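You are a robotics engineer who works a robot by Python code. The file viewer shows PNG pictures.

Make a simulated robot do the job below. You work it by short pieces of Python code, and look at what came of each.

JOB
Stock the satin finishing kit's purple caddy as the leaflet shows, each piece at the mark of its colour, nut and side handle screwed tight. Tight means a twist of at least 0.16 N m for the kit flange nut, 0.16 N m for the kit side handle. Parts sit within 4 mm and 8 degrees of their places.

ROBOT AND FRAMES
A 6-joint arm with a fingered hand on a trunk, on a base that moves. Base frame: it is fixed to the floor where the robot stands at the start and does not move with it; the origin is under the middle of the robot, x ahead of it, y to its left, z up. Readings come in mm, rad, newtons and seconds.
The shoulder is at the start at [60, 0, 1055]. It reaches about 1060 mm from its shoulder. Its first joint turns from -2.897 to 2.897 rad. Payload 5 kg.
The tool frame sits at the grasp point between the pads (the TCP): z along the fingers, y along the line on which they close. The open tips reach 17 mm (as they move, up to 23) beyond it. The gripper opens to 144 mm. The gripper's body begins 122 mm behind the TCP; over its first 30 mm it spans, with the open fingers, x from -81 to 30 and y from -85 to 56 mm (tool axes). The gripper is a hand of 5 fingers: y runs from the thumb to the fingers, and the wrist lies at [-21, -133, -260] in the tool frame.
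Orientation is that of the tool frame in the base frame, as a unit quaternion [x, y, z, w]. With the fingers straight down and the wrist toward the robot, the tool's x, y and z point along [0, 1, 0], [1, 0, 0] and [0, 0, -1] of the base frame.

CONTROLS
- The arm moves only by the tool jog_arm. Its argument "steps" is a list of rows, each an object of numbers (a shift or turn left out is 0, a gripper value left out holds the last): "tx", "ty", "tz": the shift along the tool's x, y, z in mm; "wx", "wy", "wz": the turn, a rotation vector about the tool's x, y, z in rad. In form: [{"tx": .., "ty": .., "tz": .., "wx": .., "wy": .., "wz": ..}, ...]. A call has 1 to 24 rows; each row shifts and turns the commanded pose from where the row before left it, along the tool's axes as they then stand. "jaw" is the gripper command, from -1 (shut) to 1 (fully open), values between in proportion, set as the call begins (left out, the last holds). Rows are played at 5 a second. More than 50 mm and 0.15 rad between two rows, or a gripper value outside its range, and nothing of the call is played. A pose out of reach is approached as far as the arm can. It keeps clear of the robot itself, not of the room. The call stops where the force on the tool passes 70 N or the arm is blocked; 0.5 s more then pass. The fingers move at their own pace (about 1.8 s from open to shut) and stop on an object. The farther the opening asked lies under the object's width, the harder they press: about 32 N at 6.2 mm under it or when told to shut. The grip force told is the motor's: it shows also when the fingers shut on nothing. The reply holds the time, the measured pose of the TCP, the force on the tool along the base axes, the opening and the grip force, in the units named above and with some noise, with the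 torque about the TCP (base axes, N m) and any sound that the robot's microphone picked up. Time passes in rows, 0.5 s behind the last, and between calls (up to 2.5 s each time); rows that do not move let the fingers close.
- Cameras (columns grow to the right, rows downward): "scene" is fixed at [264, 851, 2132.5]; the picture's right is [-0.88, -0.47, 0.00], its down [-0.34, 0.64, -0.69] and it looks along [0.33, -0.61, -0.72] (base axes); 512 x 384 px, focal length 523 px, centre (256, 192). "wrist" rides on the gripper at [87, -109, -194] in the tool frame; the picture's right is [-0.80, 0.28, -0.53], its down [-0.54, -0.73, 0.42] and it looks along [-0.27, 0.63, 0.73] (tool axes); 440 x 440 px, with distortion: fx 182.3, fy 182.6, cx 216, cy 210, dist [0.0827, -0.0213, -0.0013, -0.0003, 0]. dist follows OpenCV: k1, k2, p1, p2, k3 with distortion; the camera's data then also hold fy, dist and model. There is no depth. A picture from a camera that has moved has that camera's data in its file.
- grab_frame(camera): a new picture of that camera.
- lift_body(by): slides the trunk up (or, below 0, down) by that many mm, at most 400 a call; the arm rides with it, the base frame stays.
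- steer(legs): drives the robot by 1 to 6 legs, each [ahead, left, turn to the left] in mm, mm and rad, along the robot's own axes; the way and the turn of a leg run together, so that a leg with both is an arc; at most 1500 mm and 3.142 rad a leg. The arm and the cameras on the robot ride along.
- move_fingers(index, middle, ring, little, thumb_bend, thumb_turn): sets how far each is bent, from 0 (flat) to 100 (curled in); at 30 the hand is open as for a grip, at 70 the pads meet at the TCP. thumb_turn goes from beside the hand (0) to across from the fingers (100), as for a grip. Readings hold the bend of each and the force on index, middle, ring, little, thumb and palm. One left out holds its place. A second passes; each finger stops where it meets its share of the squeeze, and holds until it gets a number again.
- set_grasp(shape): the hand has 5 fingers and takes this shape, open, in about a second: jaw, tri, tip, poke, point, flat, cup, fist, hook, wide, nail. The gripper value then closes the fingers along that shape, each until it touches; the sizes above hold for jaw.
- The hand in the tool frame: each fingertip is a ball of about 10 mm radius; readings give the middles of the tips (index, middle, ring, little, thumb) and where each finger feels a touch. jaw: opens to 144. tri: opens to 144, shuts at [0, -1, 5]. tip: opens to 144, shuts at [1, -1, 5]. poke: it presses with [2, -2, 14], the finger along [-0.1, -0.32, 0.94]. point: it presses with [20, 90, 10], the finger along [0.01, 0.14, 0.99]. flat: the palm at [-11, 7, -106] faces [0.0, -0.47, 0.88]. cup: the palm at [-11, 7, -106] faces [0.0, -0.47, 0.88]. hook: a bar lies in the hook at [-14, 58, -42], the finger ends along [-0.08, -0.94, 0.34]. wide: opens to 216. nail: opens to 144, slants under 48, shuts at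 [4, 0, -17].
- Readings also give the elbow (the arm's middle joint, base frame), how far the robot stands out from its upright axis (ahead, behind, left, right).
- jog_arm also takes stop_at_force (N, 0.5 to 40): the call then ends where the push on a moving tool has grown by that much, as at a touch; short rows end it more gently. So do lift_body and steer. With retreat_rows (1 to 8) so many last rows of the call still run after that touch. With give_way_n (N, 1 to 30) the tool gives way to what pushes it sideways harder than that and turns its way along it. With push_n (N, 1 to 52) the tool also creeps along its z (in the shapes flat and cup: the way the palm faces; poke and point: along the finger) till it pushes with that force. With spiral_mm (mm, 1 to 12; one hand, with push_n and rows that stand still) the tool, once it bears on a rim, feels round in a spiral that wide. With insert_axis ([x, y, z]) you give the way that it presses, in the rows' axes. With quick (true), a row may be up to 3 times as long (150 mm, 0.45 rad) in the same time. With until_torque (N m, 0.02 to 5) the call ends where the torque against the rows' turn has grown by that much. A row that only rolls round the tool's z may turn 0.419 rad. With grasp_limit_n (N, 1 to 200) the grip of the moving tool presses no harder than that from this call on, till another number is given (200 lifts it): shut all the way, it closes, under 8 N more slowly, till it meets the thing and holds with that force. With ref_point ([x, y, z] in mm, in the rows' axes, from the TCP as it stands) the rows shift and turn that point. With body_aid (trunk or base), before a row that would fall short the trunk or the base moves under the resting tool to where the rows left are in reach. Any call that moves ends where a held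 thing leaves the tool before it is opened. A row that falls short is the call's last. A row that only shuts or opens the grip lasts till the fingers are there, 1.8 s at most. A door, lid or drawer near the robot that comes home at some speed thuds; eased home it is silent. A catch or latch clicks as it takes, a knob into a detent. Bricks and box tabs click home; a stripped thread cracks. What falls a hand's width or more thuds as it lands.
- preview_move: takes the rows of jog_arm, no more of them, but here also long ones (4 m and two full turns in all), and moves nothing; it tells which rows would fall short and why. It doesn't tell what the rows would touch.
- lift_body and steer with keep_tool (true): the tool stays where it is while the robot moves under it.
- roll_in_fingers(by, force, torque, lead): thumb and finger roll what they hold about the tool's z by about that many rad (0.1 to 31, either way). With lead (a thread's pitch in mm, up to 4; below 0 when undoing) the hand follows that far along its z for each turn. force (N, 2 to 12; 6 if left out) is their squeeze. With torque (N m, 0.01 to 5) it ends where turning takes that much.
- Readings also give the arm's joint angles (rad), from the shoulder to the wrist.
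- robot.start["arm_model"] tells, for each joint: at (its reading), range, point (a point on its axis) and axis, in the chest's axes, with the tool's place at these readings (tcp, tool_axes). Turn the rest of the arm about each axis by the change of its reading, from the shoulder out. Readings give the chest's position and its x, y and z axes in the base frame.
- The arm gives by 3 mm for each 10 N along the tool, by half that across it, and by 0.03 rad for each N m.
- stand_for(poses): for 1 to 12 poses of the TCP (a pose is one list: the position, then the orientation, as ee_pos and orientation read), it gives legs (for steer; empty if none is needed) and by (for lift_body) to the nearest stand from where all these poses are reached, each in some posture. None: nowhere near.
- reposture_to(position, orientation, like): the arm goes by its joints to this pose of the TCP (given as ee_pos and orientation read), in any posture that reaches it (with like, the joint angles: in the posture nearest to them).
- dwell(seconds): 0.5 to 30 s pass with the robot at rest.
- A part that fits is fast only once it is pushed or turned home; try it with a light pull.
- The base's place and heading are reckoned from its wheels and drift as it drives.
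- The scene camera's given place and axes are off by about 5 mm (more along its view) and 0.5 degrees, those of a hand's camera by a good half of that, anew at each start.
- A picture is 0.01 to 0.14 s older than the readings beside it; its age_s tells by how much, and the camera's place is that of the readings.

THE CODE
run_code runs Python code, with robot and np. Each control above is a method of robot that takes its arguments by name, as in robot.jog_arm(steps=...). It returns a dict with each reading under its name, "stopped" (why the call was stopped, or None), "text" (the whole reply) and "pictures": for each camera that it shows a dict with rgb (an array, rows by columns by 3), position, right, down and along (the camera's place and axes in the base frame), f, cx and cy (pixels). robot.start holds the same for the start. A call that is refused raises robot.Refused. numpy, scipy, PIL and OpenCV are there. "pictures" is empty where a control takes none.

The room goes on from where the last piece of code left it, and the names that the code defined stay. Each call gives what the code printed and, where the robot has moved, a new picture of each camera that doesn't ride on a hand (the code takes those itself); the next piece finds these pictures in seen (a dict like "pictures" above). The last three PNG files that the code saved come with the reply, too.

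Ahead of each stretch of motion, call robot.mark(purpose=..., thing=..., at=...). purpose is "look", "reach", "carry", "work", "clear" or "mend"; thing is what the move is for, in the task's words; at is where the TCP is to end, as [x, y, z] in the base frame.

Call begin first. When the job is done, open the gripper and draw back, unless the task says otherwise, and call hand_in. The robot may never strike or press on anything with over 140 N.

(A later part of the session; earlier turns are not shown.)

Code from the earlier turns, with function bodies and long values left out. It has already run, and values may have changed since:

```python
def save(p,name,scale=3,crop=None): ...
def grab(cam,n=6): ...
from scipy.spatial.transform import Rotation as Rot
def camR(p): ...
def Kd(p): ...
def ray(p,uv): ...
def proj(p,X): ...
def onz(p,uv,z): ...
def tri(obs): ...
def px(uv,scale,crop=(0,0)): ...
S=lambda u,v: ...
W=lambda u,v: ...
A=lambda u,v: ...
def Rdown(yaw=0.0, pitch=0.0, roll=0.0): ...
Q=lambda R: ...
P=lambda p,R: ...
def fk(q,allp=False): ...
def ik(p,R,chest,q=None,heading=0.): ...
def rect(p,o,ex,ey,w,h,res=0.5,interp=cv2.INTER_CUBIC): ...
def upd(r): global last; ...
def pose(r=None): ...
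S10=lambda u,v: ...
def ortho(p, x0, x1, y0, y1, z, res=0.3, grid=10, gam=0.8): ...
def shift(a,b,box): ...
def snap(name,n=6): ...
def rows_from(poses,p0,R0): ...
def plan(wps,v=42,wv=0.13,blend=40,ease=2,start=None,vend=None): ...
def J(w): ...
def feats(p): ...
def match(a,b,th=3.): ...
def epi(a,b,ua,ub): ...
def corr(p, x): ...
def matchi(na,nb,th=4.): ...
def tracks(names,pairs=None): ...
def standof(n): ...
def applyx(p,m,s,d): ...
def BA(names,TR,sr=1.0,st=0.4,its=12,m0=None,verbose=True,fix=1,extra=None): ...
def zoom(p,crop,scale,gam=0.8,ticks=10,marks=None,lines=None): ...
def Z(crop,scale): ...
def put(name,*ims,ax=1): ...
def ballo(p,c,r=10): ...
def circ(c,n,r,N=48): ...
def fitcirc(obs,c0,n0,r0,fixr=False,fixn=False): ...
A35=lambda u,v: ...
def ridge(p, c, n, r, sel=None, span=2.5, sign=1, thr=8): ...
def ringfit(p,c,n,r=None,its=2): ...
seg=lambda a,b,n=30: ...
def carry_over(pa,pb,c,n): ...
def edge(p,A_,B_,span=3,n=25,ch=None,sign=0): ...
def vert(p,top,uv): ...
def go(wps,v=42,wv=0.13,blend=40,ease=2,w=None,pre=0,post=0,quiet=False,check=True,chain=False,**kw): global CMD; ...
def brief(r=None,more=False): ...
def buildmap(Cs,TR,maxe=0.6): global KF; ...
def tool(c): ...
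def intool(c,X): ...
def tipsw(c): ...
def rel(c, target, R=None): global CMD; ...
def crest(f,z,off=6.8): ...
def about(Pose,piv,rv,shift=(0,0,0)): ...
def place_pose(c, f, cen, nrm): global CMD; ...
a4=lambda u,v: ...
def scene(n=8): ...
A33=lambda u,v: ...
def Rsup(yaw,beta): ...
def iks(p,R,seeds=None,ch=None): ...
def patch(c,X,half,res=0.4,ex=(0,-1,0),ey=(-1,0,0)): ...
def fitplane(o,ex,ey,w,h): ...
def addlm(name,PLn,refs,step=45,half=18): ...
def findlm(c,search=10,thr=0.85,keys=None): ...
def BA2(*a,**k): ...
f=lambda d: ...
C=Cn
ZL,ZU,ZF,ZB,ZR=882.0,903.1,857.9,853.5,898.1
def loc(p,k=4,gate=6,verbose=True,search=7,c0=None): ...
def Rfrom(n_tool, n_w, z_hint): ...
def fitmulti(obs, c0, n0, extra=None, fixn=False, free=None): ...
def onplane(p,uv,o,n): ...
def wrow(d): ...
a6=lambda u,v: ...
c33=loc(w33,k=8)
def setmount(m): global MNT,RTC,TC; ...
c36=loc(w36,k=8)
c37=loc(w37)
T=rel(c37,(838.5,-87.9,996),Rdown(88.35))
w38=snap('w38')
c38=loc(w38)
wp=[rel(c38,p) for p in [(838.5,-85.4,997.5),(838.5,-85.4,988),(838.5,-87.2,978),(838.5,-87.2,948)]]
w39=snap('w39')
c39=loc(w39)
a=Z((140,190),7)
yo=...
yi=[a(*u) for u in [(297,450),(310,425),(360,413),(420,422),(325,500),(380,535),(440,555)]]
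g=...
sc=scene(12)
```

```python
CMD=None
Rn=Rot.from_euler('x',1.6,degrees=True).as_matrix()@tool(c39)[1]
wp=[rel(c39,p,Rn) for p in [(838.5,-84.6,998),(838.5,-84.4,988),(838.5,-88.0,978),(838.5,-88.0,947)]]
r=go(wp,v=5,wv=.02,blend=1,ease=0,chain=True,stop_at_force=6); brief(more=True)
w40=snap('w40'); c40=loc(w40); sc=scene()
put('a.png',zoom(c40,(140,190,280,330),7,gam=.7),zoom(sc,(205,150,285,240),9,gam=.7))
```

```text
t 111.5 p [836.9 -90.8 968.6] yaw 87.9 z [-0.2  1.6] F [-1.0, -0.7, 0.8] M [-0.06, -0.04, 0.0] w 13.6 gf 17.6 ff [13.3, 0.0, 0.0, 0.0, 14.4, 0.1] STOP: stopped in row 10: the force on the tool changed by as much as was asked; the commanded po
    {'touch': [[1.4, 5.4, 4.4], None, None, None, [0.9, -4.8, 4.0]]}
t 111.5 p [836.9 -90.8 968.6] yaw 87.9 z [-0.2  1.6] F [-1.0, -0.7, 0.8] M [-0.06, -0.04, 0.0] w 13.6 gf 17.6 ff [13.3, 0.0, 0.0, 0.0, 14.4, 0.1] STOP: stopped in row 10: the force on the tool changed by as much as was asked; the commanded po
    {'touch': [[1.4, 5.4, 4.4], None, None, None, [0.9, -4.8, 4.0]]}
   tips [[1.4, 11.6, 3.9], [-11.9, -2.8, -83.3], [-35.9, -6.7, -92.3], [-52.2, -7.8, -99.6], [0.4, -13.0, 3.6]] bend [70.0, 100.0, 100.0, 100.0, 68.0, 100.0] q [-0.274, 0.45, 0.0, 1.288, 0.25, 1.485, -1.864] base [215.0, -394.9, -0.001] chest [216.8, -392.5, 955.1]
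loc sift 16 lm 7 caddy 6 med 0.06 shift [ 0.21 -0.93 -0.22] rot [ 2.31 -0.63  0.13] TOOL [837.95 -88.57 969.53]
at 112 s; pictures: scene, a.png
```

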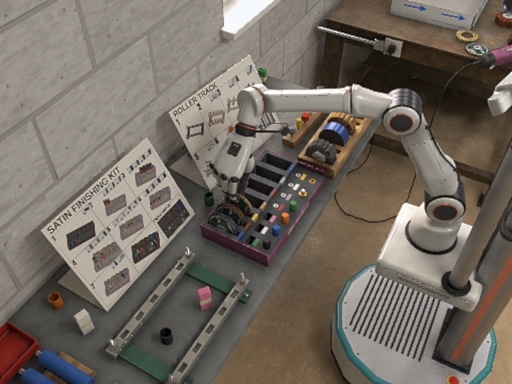

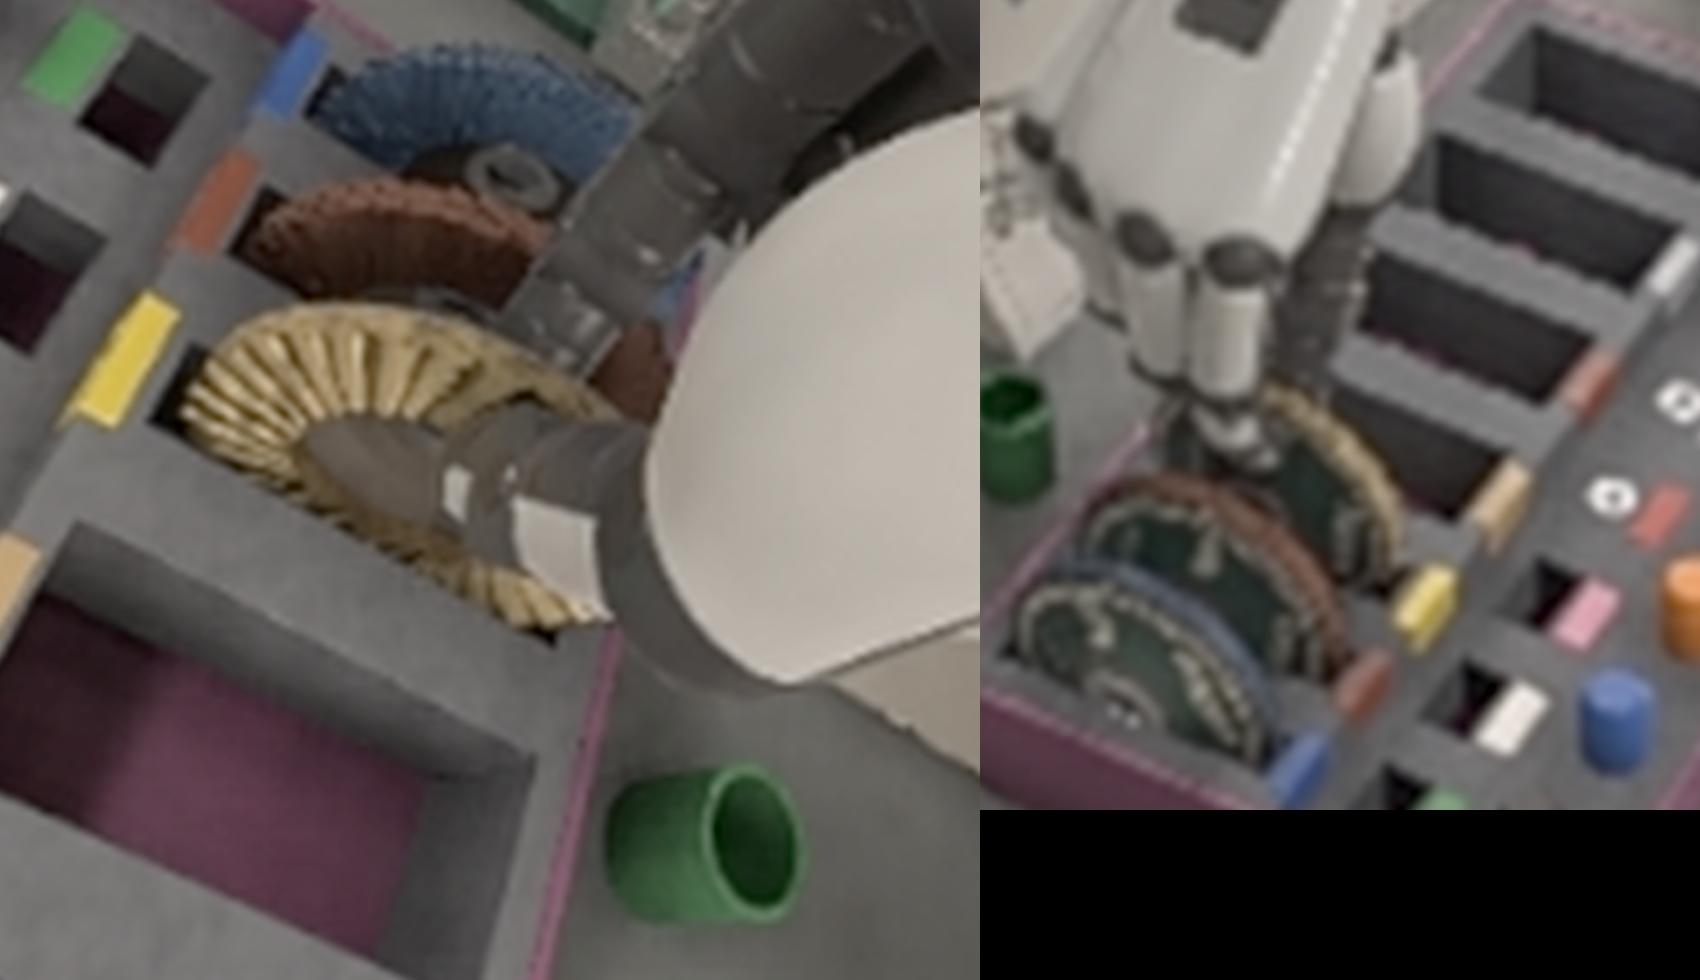

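```python
robot.mark(purpose='work',thing='yellow disc',at=[837,-91.5,951])
r=upd(robot.jog_arm(steps=[wrow((0.3,-1,0))]+[{'tx':0.}]*12,push_n=6,insert_axis=[float(a) for a in pose()[1].T@[0,0,-1.]])); CMD=None; brief(more=True)
w41=snap('w41'); c41=loc(w41); sc=scene()
put('a.png',zoom(c41,(140,190,280,330),7,gam=.7),zoom(sc,(205,150,285,240),9,gam=.7))
```

```text
t 114.3 p [837.4 -91.3 968.4] yaw 87.9 z [-0.1  1.8] F [-0.4, -1.6, 4.7] M [0.0, 0.01, 0.02] w 12.5 gf 17.8 ff [13.8, 0.0, 0.0, 0.0, 15.0, 0.1] STOP: 
    {'mean force': [-0.62, -1.29, 4.91], 'touch': [[1.9, 4.7, 4.0], None, None, None, [1.1, -5.7, 3.8]]}
   tips [[1.4, 11.6, 3.9], [-11.9, -2.8, -83.3], [-35.9, -6.7, -92.3], [-52.2, -7.8, -99.6], [0.4, -13.0, 3.6]] bend [70.0, 100.0, 100.0, 100.0, 68.0, 100.0] q [-0.272, 0.452, 0.0, 1.288, 0.253, 1.484, -1.868] base [215.0, -394.9, -0.001] chest [216.6, -392.6, 955.2]
loc sift 19 lm 7 caddy 6 med 0.06 shift [-0.4   0.36  0.1 ] rot [ 2.43 -0.39  0.02] TOOL [838.51 -88.99 969.19]
at 114 s; pictures: scene, a.png
```

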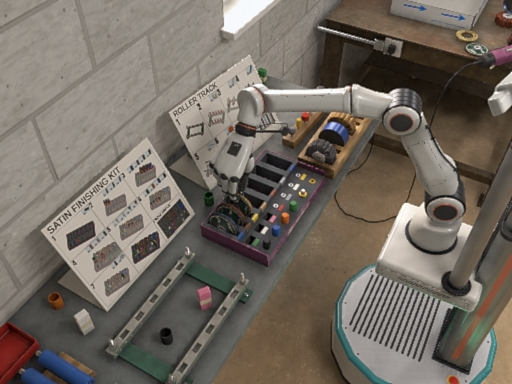

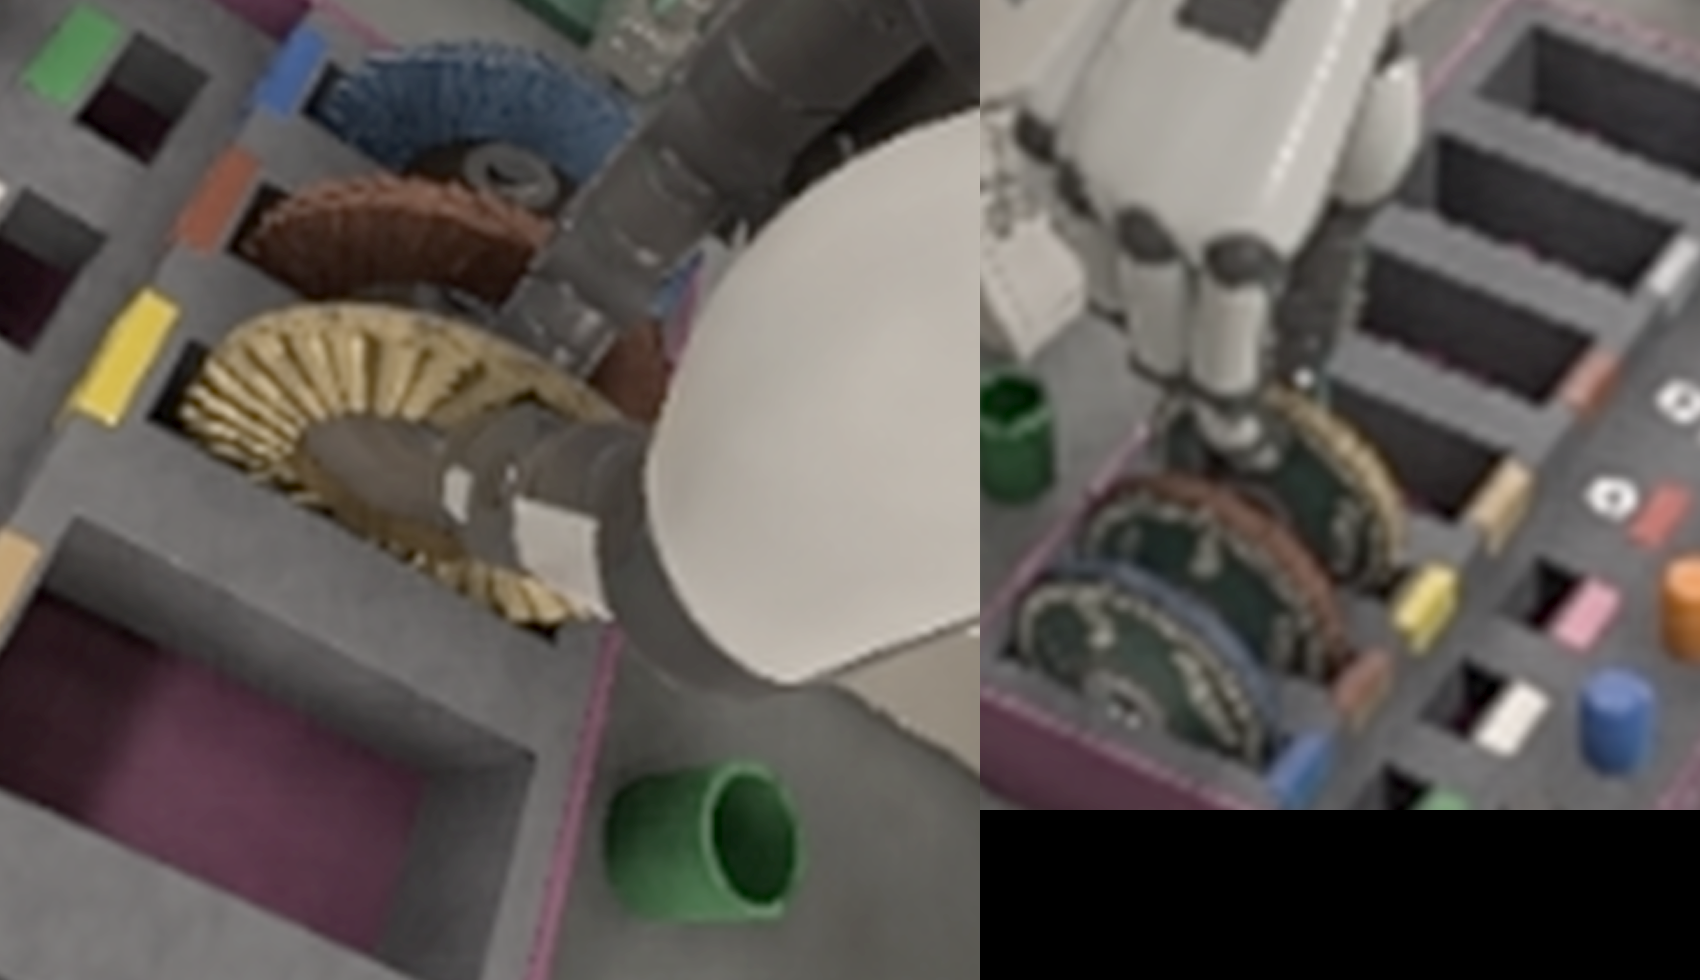

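```python
r=upd(robot.jog_arm(steps=[wrow((0,-0.7,3.0)),wrow((0,-1.8,0))])); CMD=None
p0,R0_=pose()
r=go([(p0+[0,0,-24],R0_)],v=4,ease=0,stop_at_force=6); brief(more=True)
w42=snap('w42'); c42=loc(w42); sc=scene()
put('a.png',zoom(c42,(140,190,280,330),7,gam=.7),zoom(sc,(205,150,285,240),9,gam=.7))
```

```text
t 117.2 p [837.6 -94.5 949. ] yaw 88.0 z [-0.2  1.7] F [-0.5, -0.1, 0.8] M [-0.03, -0.02, 0.0] w 12.0 gf 17.7 ff [13.5, 0.0, 0.0, 0.0, 13.4, 0.1] STOP: stopped in row 6: the force on the tool changed by as much as was asked; the commanded pos
    {'touch': [[1.5, 5.0, 4.2], None, None, None, [1.1, -4.2, 4.0]]}
t 117.2 p [837.6 -94.5 949. ] yaw 88.0 z [-0.2  1.7] F [-0.5, -0.1, 0.8] M [-0.03, -0.02, 0.0] w 12.0 gf 17.7 ff [13.5, 0.0, 0.0, 0.0, 13.4, 0.1] STOP: stopped in row 6: the force on the tool changed by as much as was asked; the commanded pos
    {'touch': [[1.5, 5.0, 4.2], None, None, None, [1.1, -4.2, 4.0]]}
   tips [[1.4, 11.6, 3.9], [-11.9, -2.8, -83.3], [-35.9, -6.7, -92.3], [-52.2, -7.8, -99.6], [0.4, -13.0, 3.6]] bend [70.0, 100.0, 100.0, 100.0, 68.0, 100.0] q [-0.269, 0.457, 0.0, 1.328, 0.278, 1.443, -1.887] base [215.0, -394.9, -0.001] chest [216.7, -392.4, 955.2]
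loc sift 16 lm 7 caddy 6 med 0.07 shift [ 1.9  -1.19 -0.59] rot [ 2.31 -1.1   1.51] TOOL [838.86 -91.62 949.32]
at 117 s; pictures: scene, a.png
```

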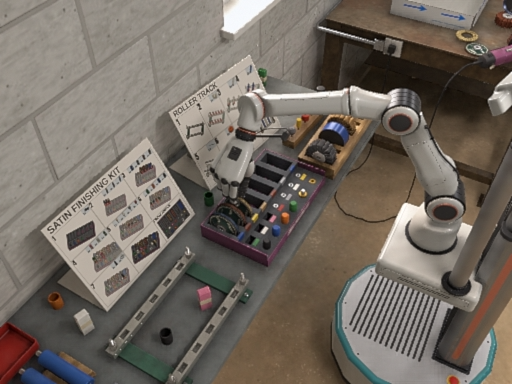

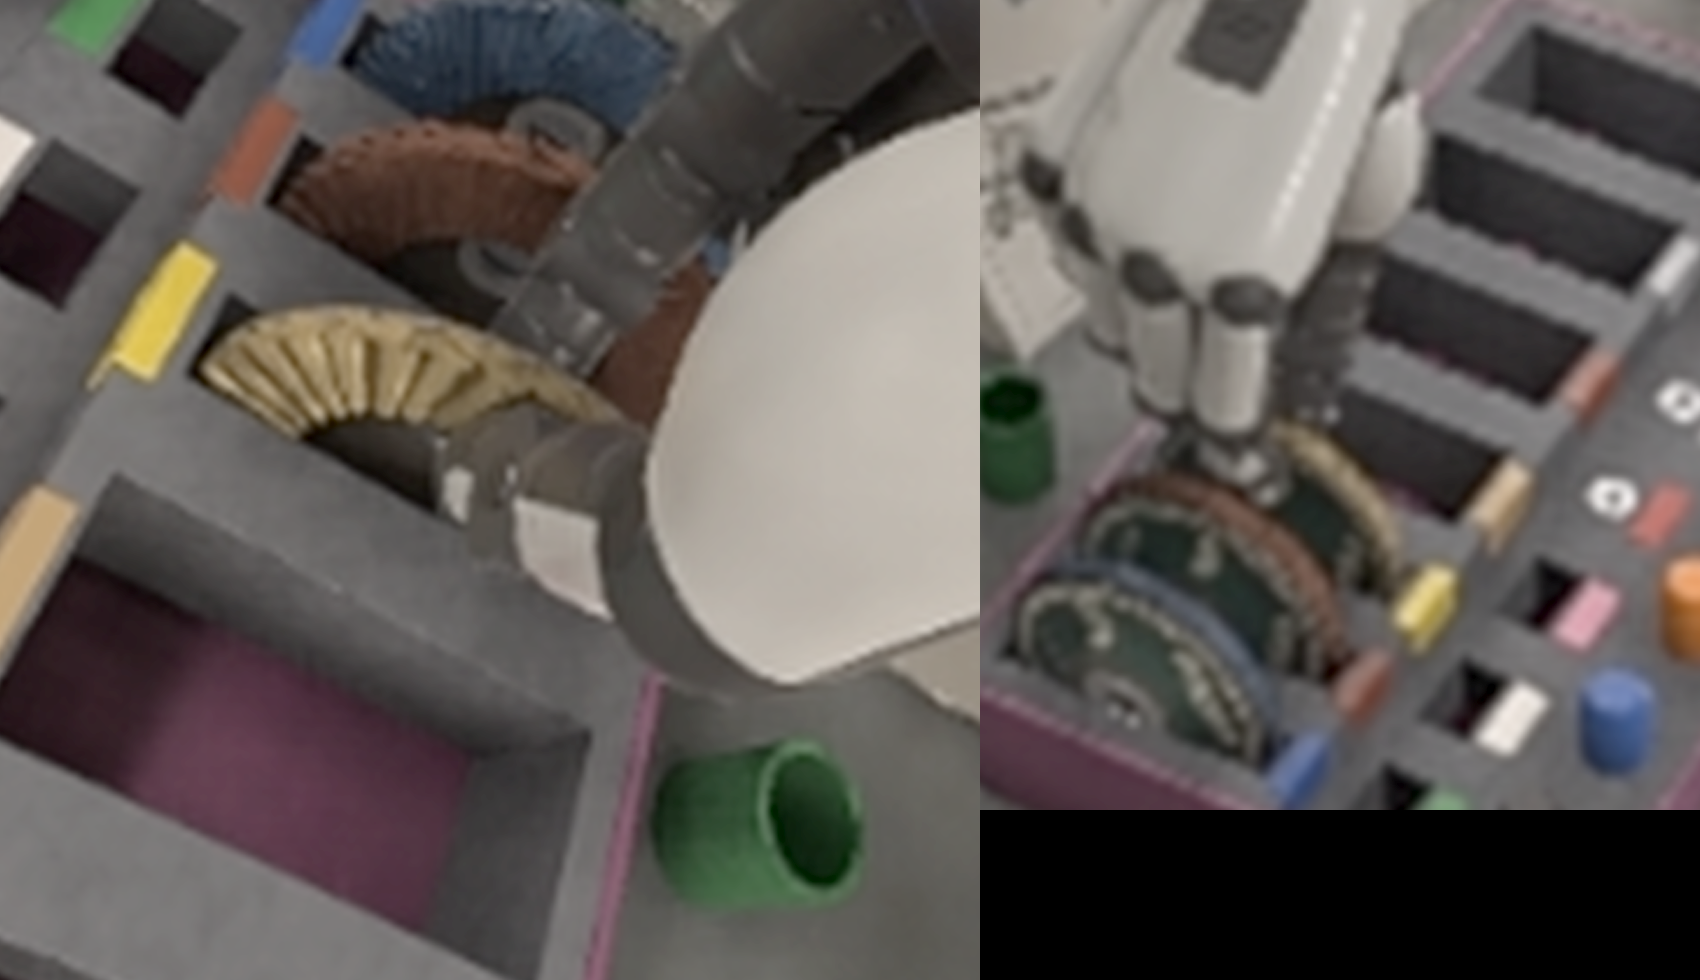

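```python
CMD=None; p0,R0_=pose()
robot.mark(purpose='clear',thing='yellow disc',at=[837.5,-92,1010])
r=go([(p0+[0,2.6,0],R0_)],v=3,ease=0,quiet=True)
r=go([(CMD[0]+[0,-1,18],R0_),(CMD[0]+[-10,-12,65],R0_)],v=20,w=17.5,pre=2,ease=1,blend=8,chain=True)
w43=snap('w43'); c43=loc(w43); sc=scene()
put('a.png',zoom(c43,(100,150,280,330),6,gam=.7),zoom(sc,(195,160,275,250),9,gam=.7))
Cs=dict(C); Cs.update(w33=c33,w37=c37,w43=c43,w36=c36,w17=C['w17'])
def E(views,A_,B_,ax):
    return [round(float(np.median(edge(Cs[n],A_,B_,n=12,span=2.2),0)[ax]),1) for n in views]
for nm,yc,wd,xc in [('tan',-142,43.5,837),('red',-207.7,43.5,835),('grey',-273.6,44,833.2),('blue',-342,48.5,831.5)]:
    vs=['w7','w22','w23'] if nm in('tan','red') else ['w8','w23']
    print(nm,'L',E(vs,(xc-20,yc+wd/2+.6,ZU),(xc+20,yc+wd/2-.6,ZU),1),'R',E(vs,(xc-20,yc-wd/2+.6,ZU),(xc+20,yc-wd/2-.6,ZU),1),'F',E(vs,(xc-53,yc+12,ZU),(xc-53.6,yc-12,ZU),0),'B',E(vs,(xc+53.6,yc+12,ZU),(xc+53,yc-12,ZU),0))
put('b.png',ortho(C['w13'],630,780,-770,-400,ZR,0.25),ortho(C['w4'],630,780,-770,-400,ZR,0.25),ortho(c33,630,780,-770,-400,ZR,0.25),ax=0)
```

```text
t 120.0 p [ 828.2 -103.5 1013.6] yaw 88.0 z [-0.2  1.7] F [-0.5, 0.3, 0.2] M [-0.01, 0.05, 0.0] w 17.5 gf 0.0 ff [0.1, 0.0, 0.0, 0.0, 0.1, 0.0] STOP: 
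loc sift 17 lm 12 caddy 8 med 0.11 shift [ 0.49  1.   -0.44] rot [-0.62  0.85  0.58] TOOL [ 827.63 -101.67 1013.91]
tan L [-120.0, -120.2, -119.6] R [-164.0, -164.2, -163.6] F [782.1, 782.8, 783.9] B [891.2, 891.1, 891.7]
red L [-186.0, -186.5, -185.7] R [-230.0, -230.2, -229.6] F [780.8, 780.6, 781.2] B [889.3, 889.4, 889.7]
grey L [-252.5, -251.5] R [-296.7, -295.6] F [777.3, 778.6] B [887.3, 887.9]
blue L [-318.6, -317.5] R [-367.7, -366.7] F [780.0, 780.3] B [882.9, 883.1]
at 120 s; pictures: scene, a.png, b.png
```

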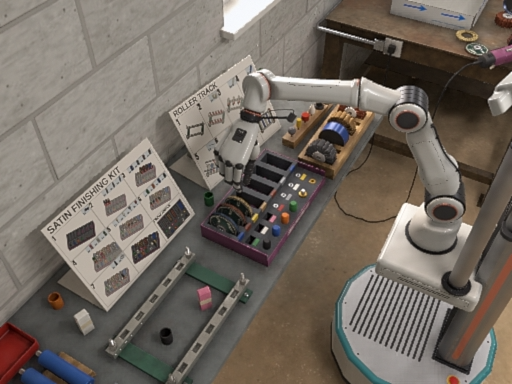

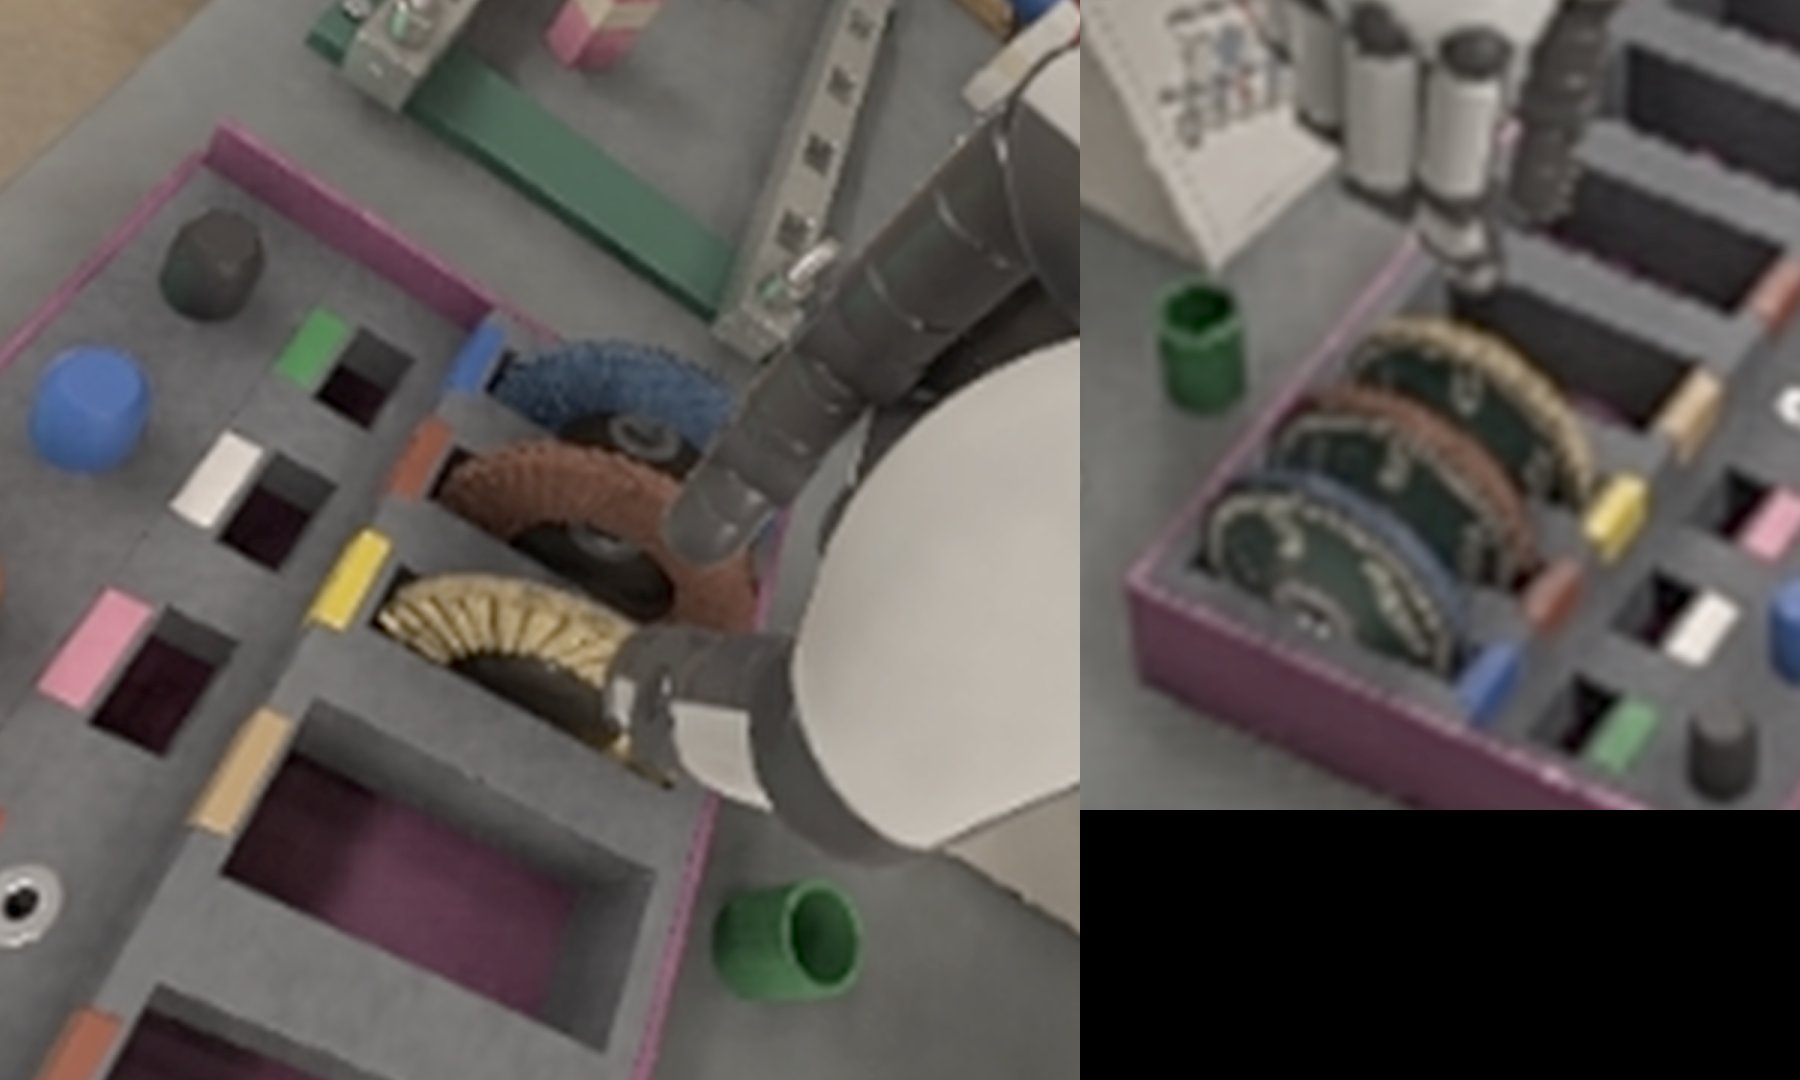

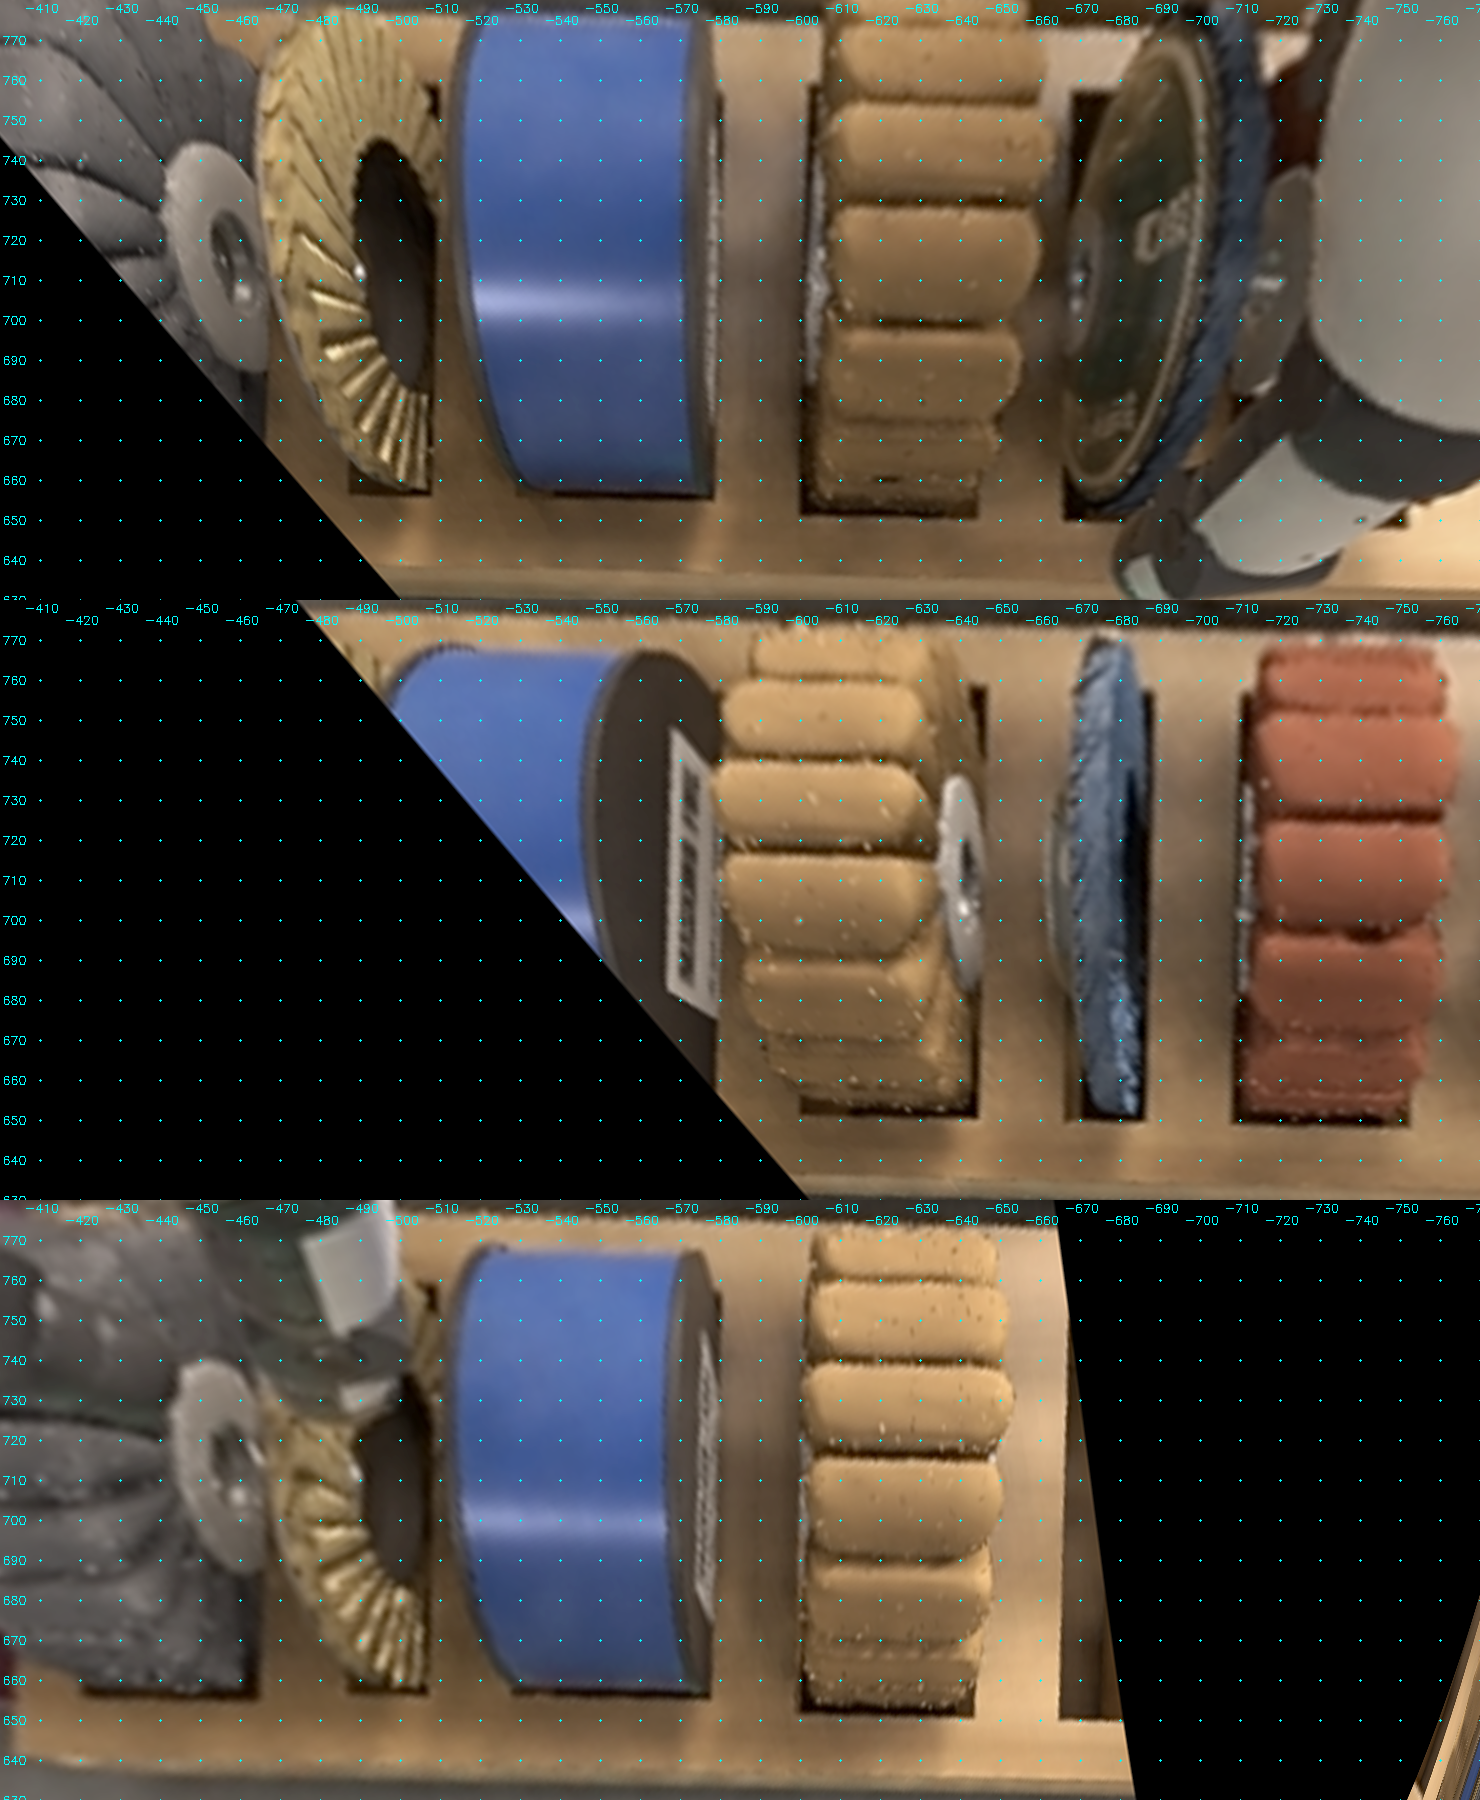

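```python
RY=Rdown(-1.15); RC=Rdown(-1.65); BIAS=np.array([0.5,-1.9,0.2])
robot.mark(purpose='reach',thing='tan wheel',at=[705,-623,1000])
r=go([(np.array([704.8,-623.3,1005])+BIAS,RY)],v=44,wv=.14,w=140,chain=True)
r=upd(robot.set_grasp(shape='tri')); brief(more=True)
w44=snap('w44'); c44=loc(w44); sc=scene()
put('a.png',zoom(c44,(60,130,300,350),5,gam=.7),zoom(sc,(300,50,400,160),8,gam=.7))
```

```text
t 123.5 p [ 706.3 -625.9 1005.5] yaw -0.8 z [0.6 0.2] F [-0.6, 0.8, -1.2] M [0.01, -0.01, 0.0] w 132.9 gf 0.0 ff [0.0, 0.1, 0.0, 0.0, 0.1, 0.0] STOP: 
t 124.6 p [ 706.4 -626.2 1005.1] yaw -0.7 z [ 0.2 -0. ] F [0.5, -0.3, 1.2] M [0.02, -0.02, 0.01] w 137.7 gf 0.1 ff [0.0, 0.0, 0.0, 0.0, 0.0, 0.0] STOP: 
   tips [[11.9, 81.5, 5.1], [-13.2, 74.3, 6.2], [-35.3, -10.3, -78.5], [-52.0, -12.3, -88.1], [0.3, -82.9, 3.5]] bend [30.0, 34.0, 95.0, 96.0, 27.0, 97.0] q [0.7, -0.168, 0.0, 1.943, 0.225, 1.058, -1.199] base [215.0, -394.9, -0.001] chest [215.6, -394.5, 955.2]
loc sift 235 lm 19 caddy 0 med 0.2 shift [-0.53  0.14  0.13] rot [1.12 0.53 0.9 ] TOOL [ 706.98 -624.85 1004.98]
at 125 s; pictures: scene, a.png
```

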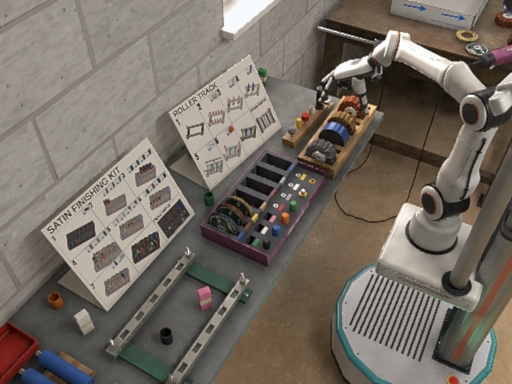

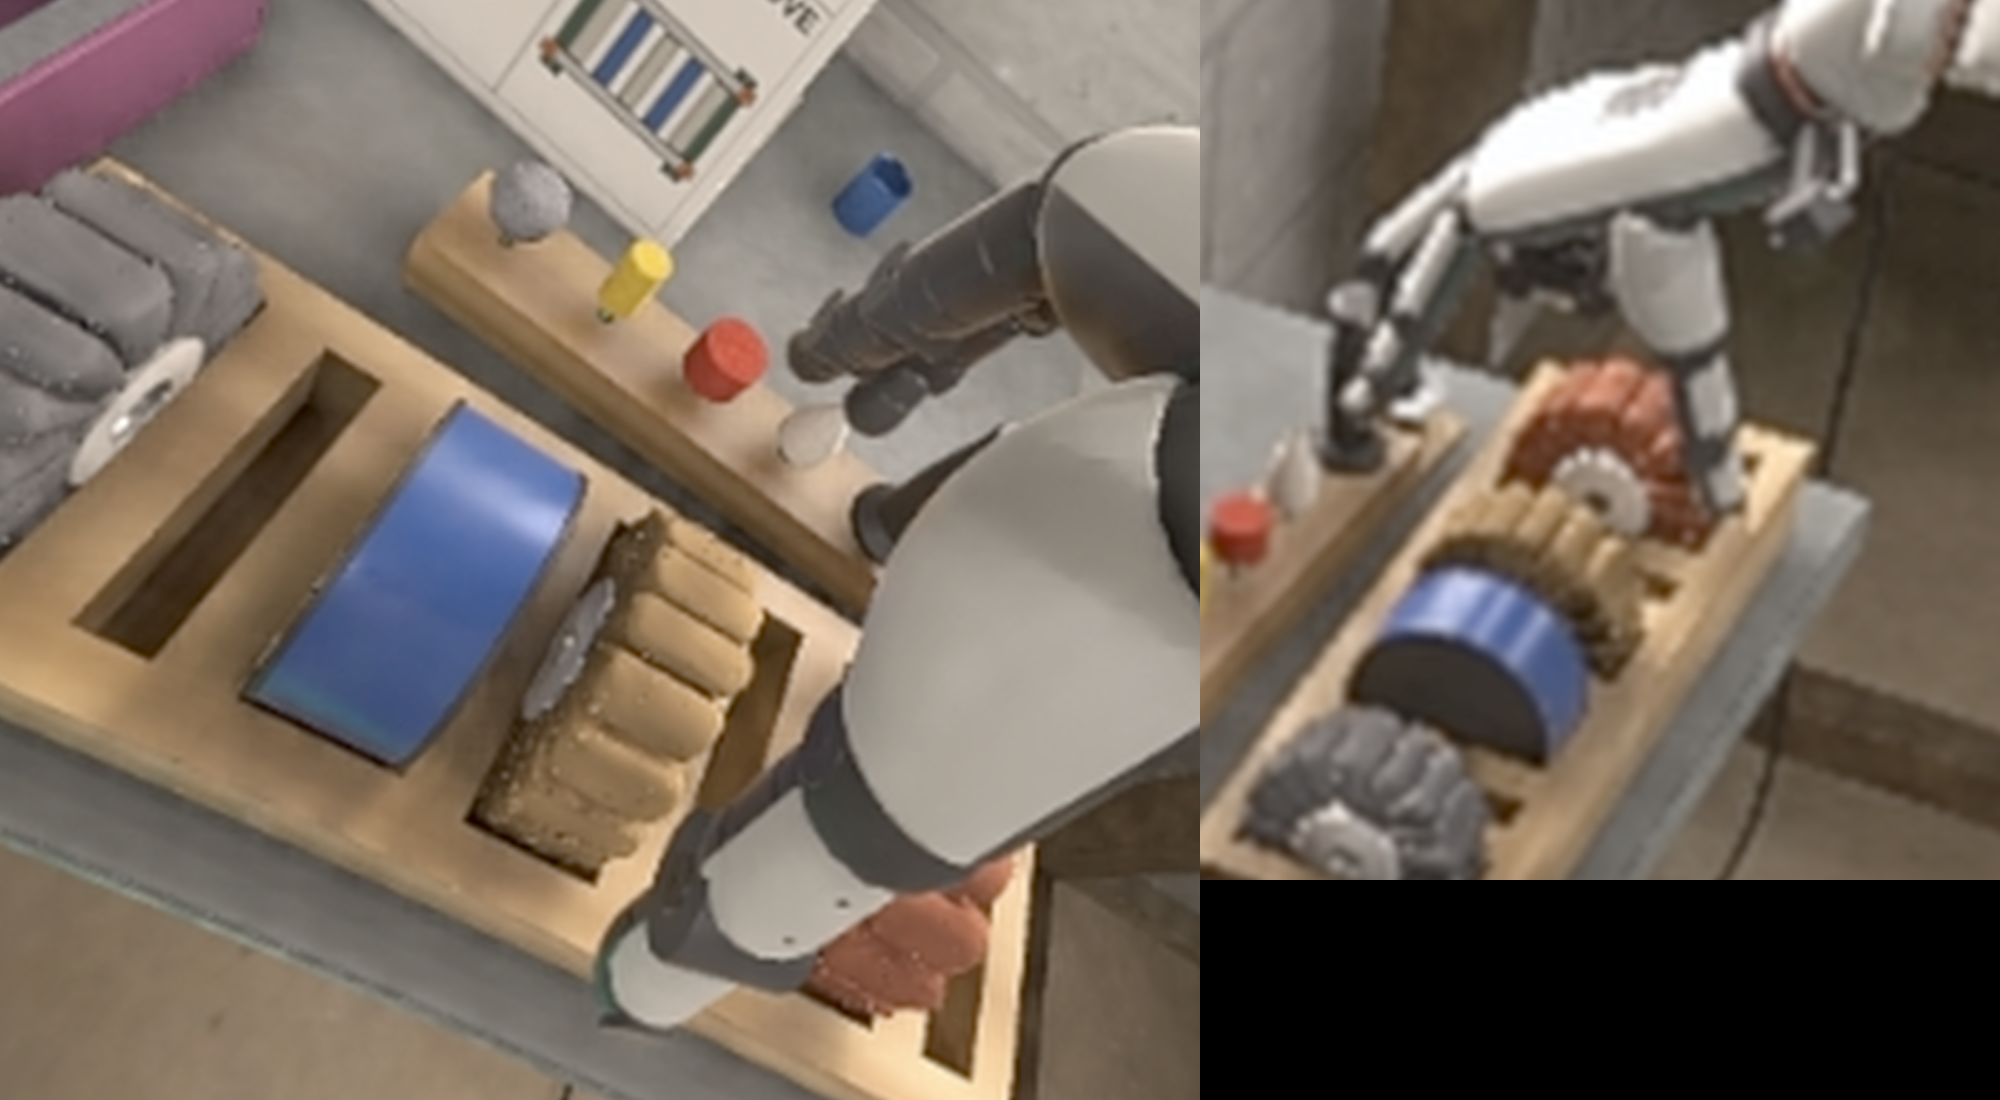

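```python
RACK={'tan':(704.8,-623.3),'red':(703,-731),'blue':(706.3,-554.7),'grey':(709.5,-444.7)}
SLOT={'tan':(837,-142),'red':(835,-208),'grey':(833.1,-274.1),'blue':(831.5,-342.6)}
T=rel(c44,(704.8,-622.8,921),RY)
robot.mark(purpose='reach',thing='tan wheel',at=T[0].round(1).tolist())
r=go([(T[0]+[0,0,50],T[1]),T],v=25,blend=10,w=124,chain=True)
r=upd(robot.jog_arm(steps=[{'tx':0.}]*4,jaw=-1,grasp_limit_n=22)); brief(more=True)
w45=snap('w45'); c45=loc(w45)
put('a.png',zoom(c45,(100,150,280,350),5,gam=.7))
```

```text
t 127.1 p [ 706.8 -622.4  921.2] yaw -1.3 z [ 0.2 -0. ] F [0.0, 0.2, 0.3] M [0.0, -0.01, 0.02] w 127.0 gf 2.6 ff [0.0, 0.0, 0.1, 0.0, 0.0, 0.0] STOP: 
t 129.4 p [ 705.2 -622.4  921.4] yaw -1.1 z [0. 0.] F [-2.8, 0.5, 0.5] M [-0.04, 0.03, 0.05] w 109.3 gf 22.3 ff [1.1, 13.5, 0.0, 0.0, 17.4, 0.0] STOP: 
    {'mean force': [-1.36, 0.2, 0.3], 'touch': [[12.4, 54.4, 4.4], [-13.3, 54.7, 6.2], None, None, [0.3, -50.4, 4.8]]}
   tips [[12.4, 63.5, 8.7], [-13.1, 61.7, 5.6], [-35.9, -9.4, -91.0], [-51.9, -9.2, -99.4], [1.2, -58.1, 5.3]] bend [38.0, 41.0, 100.0, 100.0, 42.0, 99.0] q [0.693, -0.126, 0.0, 2.114, 0.389, 0.836, -1.271] base [215.0, -394.9, -0.001] chest [215.3, -394.5, 955.2]
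loc sift 307 lm 15 caddy 0 med 0.2 shift [0.72 0.95 0.81] rot [ 0.06  0.58 -1.  ] TOOL [ 704.82 -620.98  920.97]
at 129 s; pictures: scene, a.png
```

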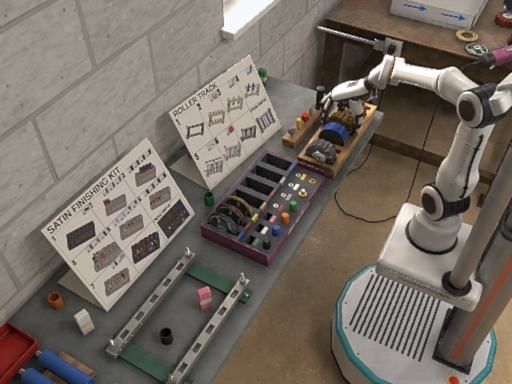

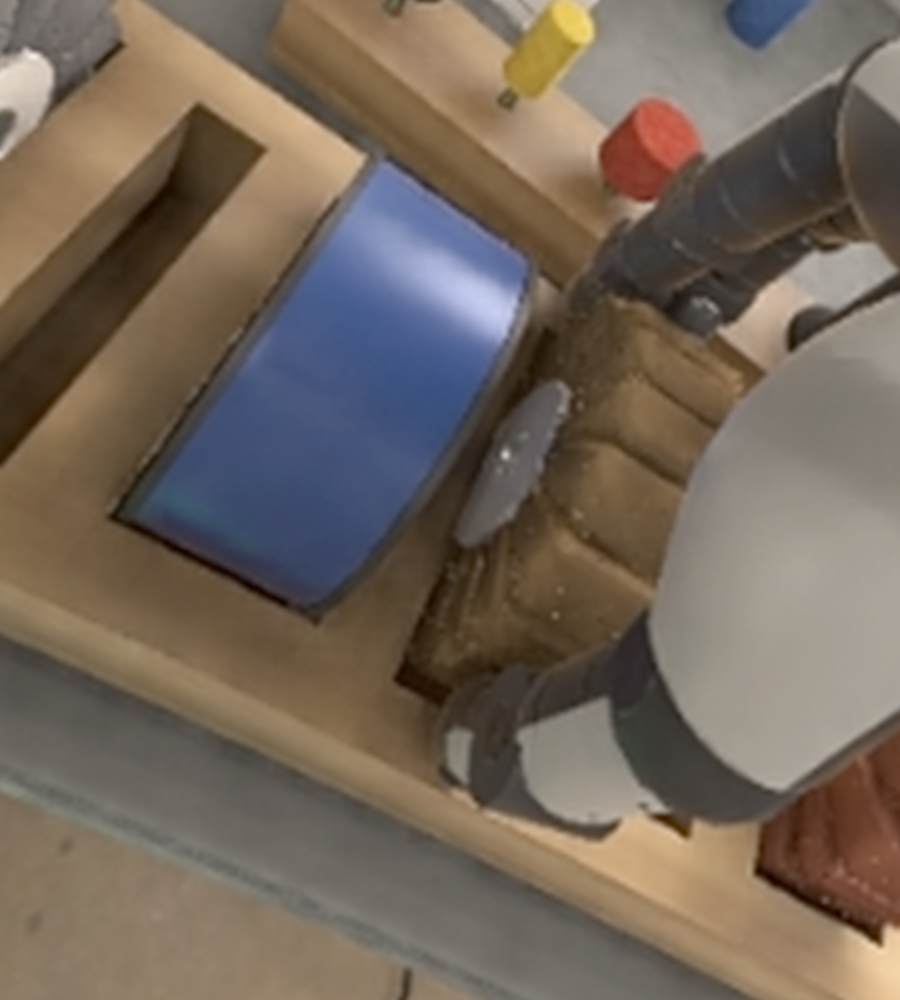

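```python
robot.mark(purpose='carry',thing='tan wheel',at=[706,-622,990])
r=go([(CMD[0]+[0,0,70],CMD[1])],v=18,chain=True); brief(more=True)
w46=snap('w46'); c46=loc(w46)
put('a.png',zoom(c45,(160,180,280,320),7,gam=.7),zoom(c46,(160,180,280,320),7,gam=.7))
```

```text
t 131.0 p [ 704.8 -623.1  991.3] yaw -1.3 z [ 0.1 -0.1] F [0.8, -0.7, -2.2] M [-0.01, 0.03, 0.02] w 109.5 gf 21.6 ff [1.1, 15.5, 0.1, 0.0, 16.6, 0.0] STOP: 
    {'touch': [[11.2, 54.8, 4.3], [-12.3, 54.9, 5.8], None, None, [-0.4, -49.9, 4.2]]}
t 131.0 p [ 704.8 -623.1  991.3] yaw -1.3 z [ 0.1 -0.1] F [0.8, -0.7, -2.2] M [-0.01, 0.03, 0.02] w 109.5 gf 21.6 ff [1.1, 15.5, 0.1, 0.0, 16.6, 0.0] STOP: 
    {'touch': [[11.2, 54.8, 4.3], [-12.3, 54.9, 5.8], None, None, [-0.4, -49.9, 4.2]]}
   tips [[12.4, 63.5, 8.7], [-12.4, 62.3, 5.9], [-36.8, -6.0, -92.9], [-51.6, -8.0, -99.8], [0.3, -57.6, 5.6]] bend [38.0, 41.0, 100.0, 100.0, 42.0, 99.0] q [0.695, -0.176, 0.0, 1.986, 0.246, 1.012, -1.19] base [215.0, -394.9, -0.001] chest [215.6, -394.5, 955.2]
loc sift 248 lm 19 caddy 0 med 0.17 shift [0.41 0.25 0.68] rot [-1.57 -0.42 -0.06] TOOL [ 704.97 -621.02  991.54]
at 131 s; pictures: scene, a.png
```

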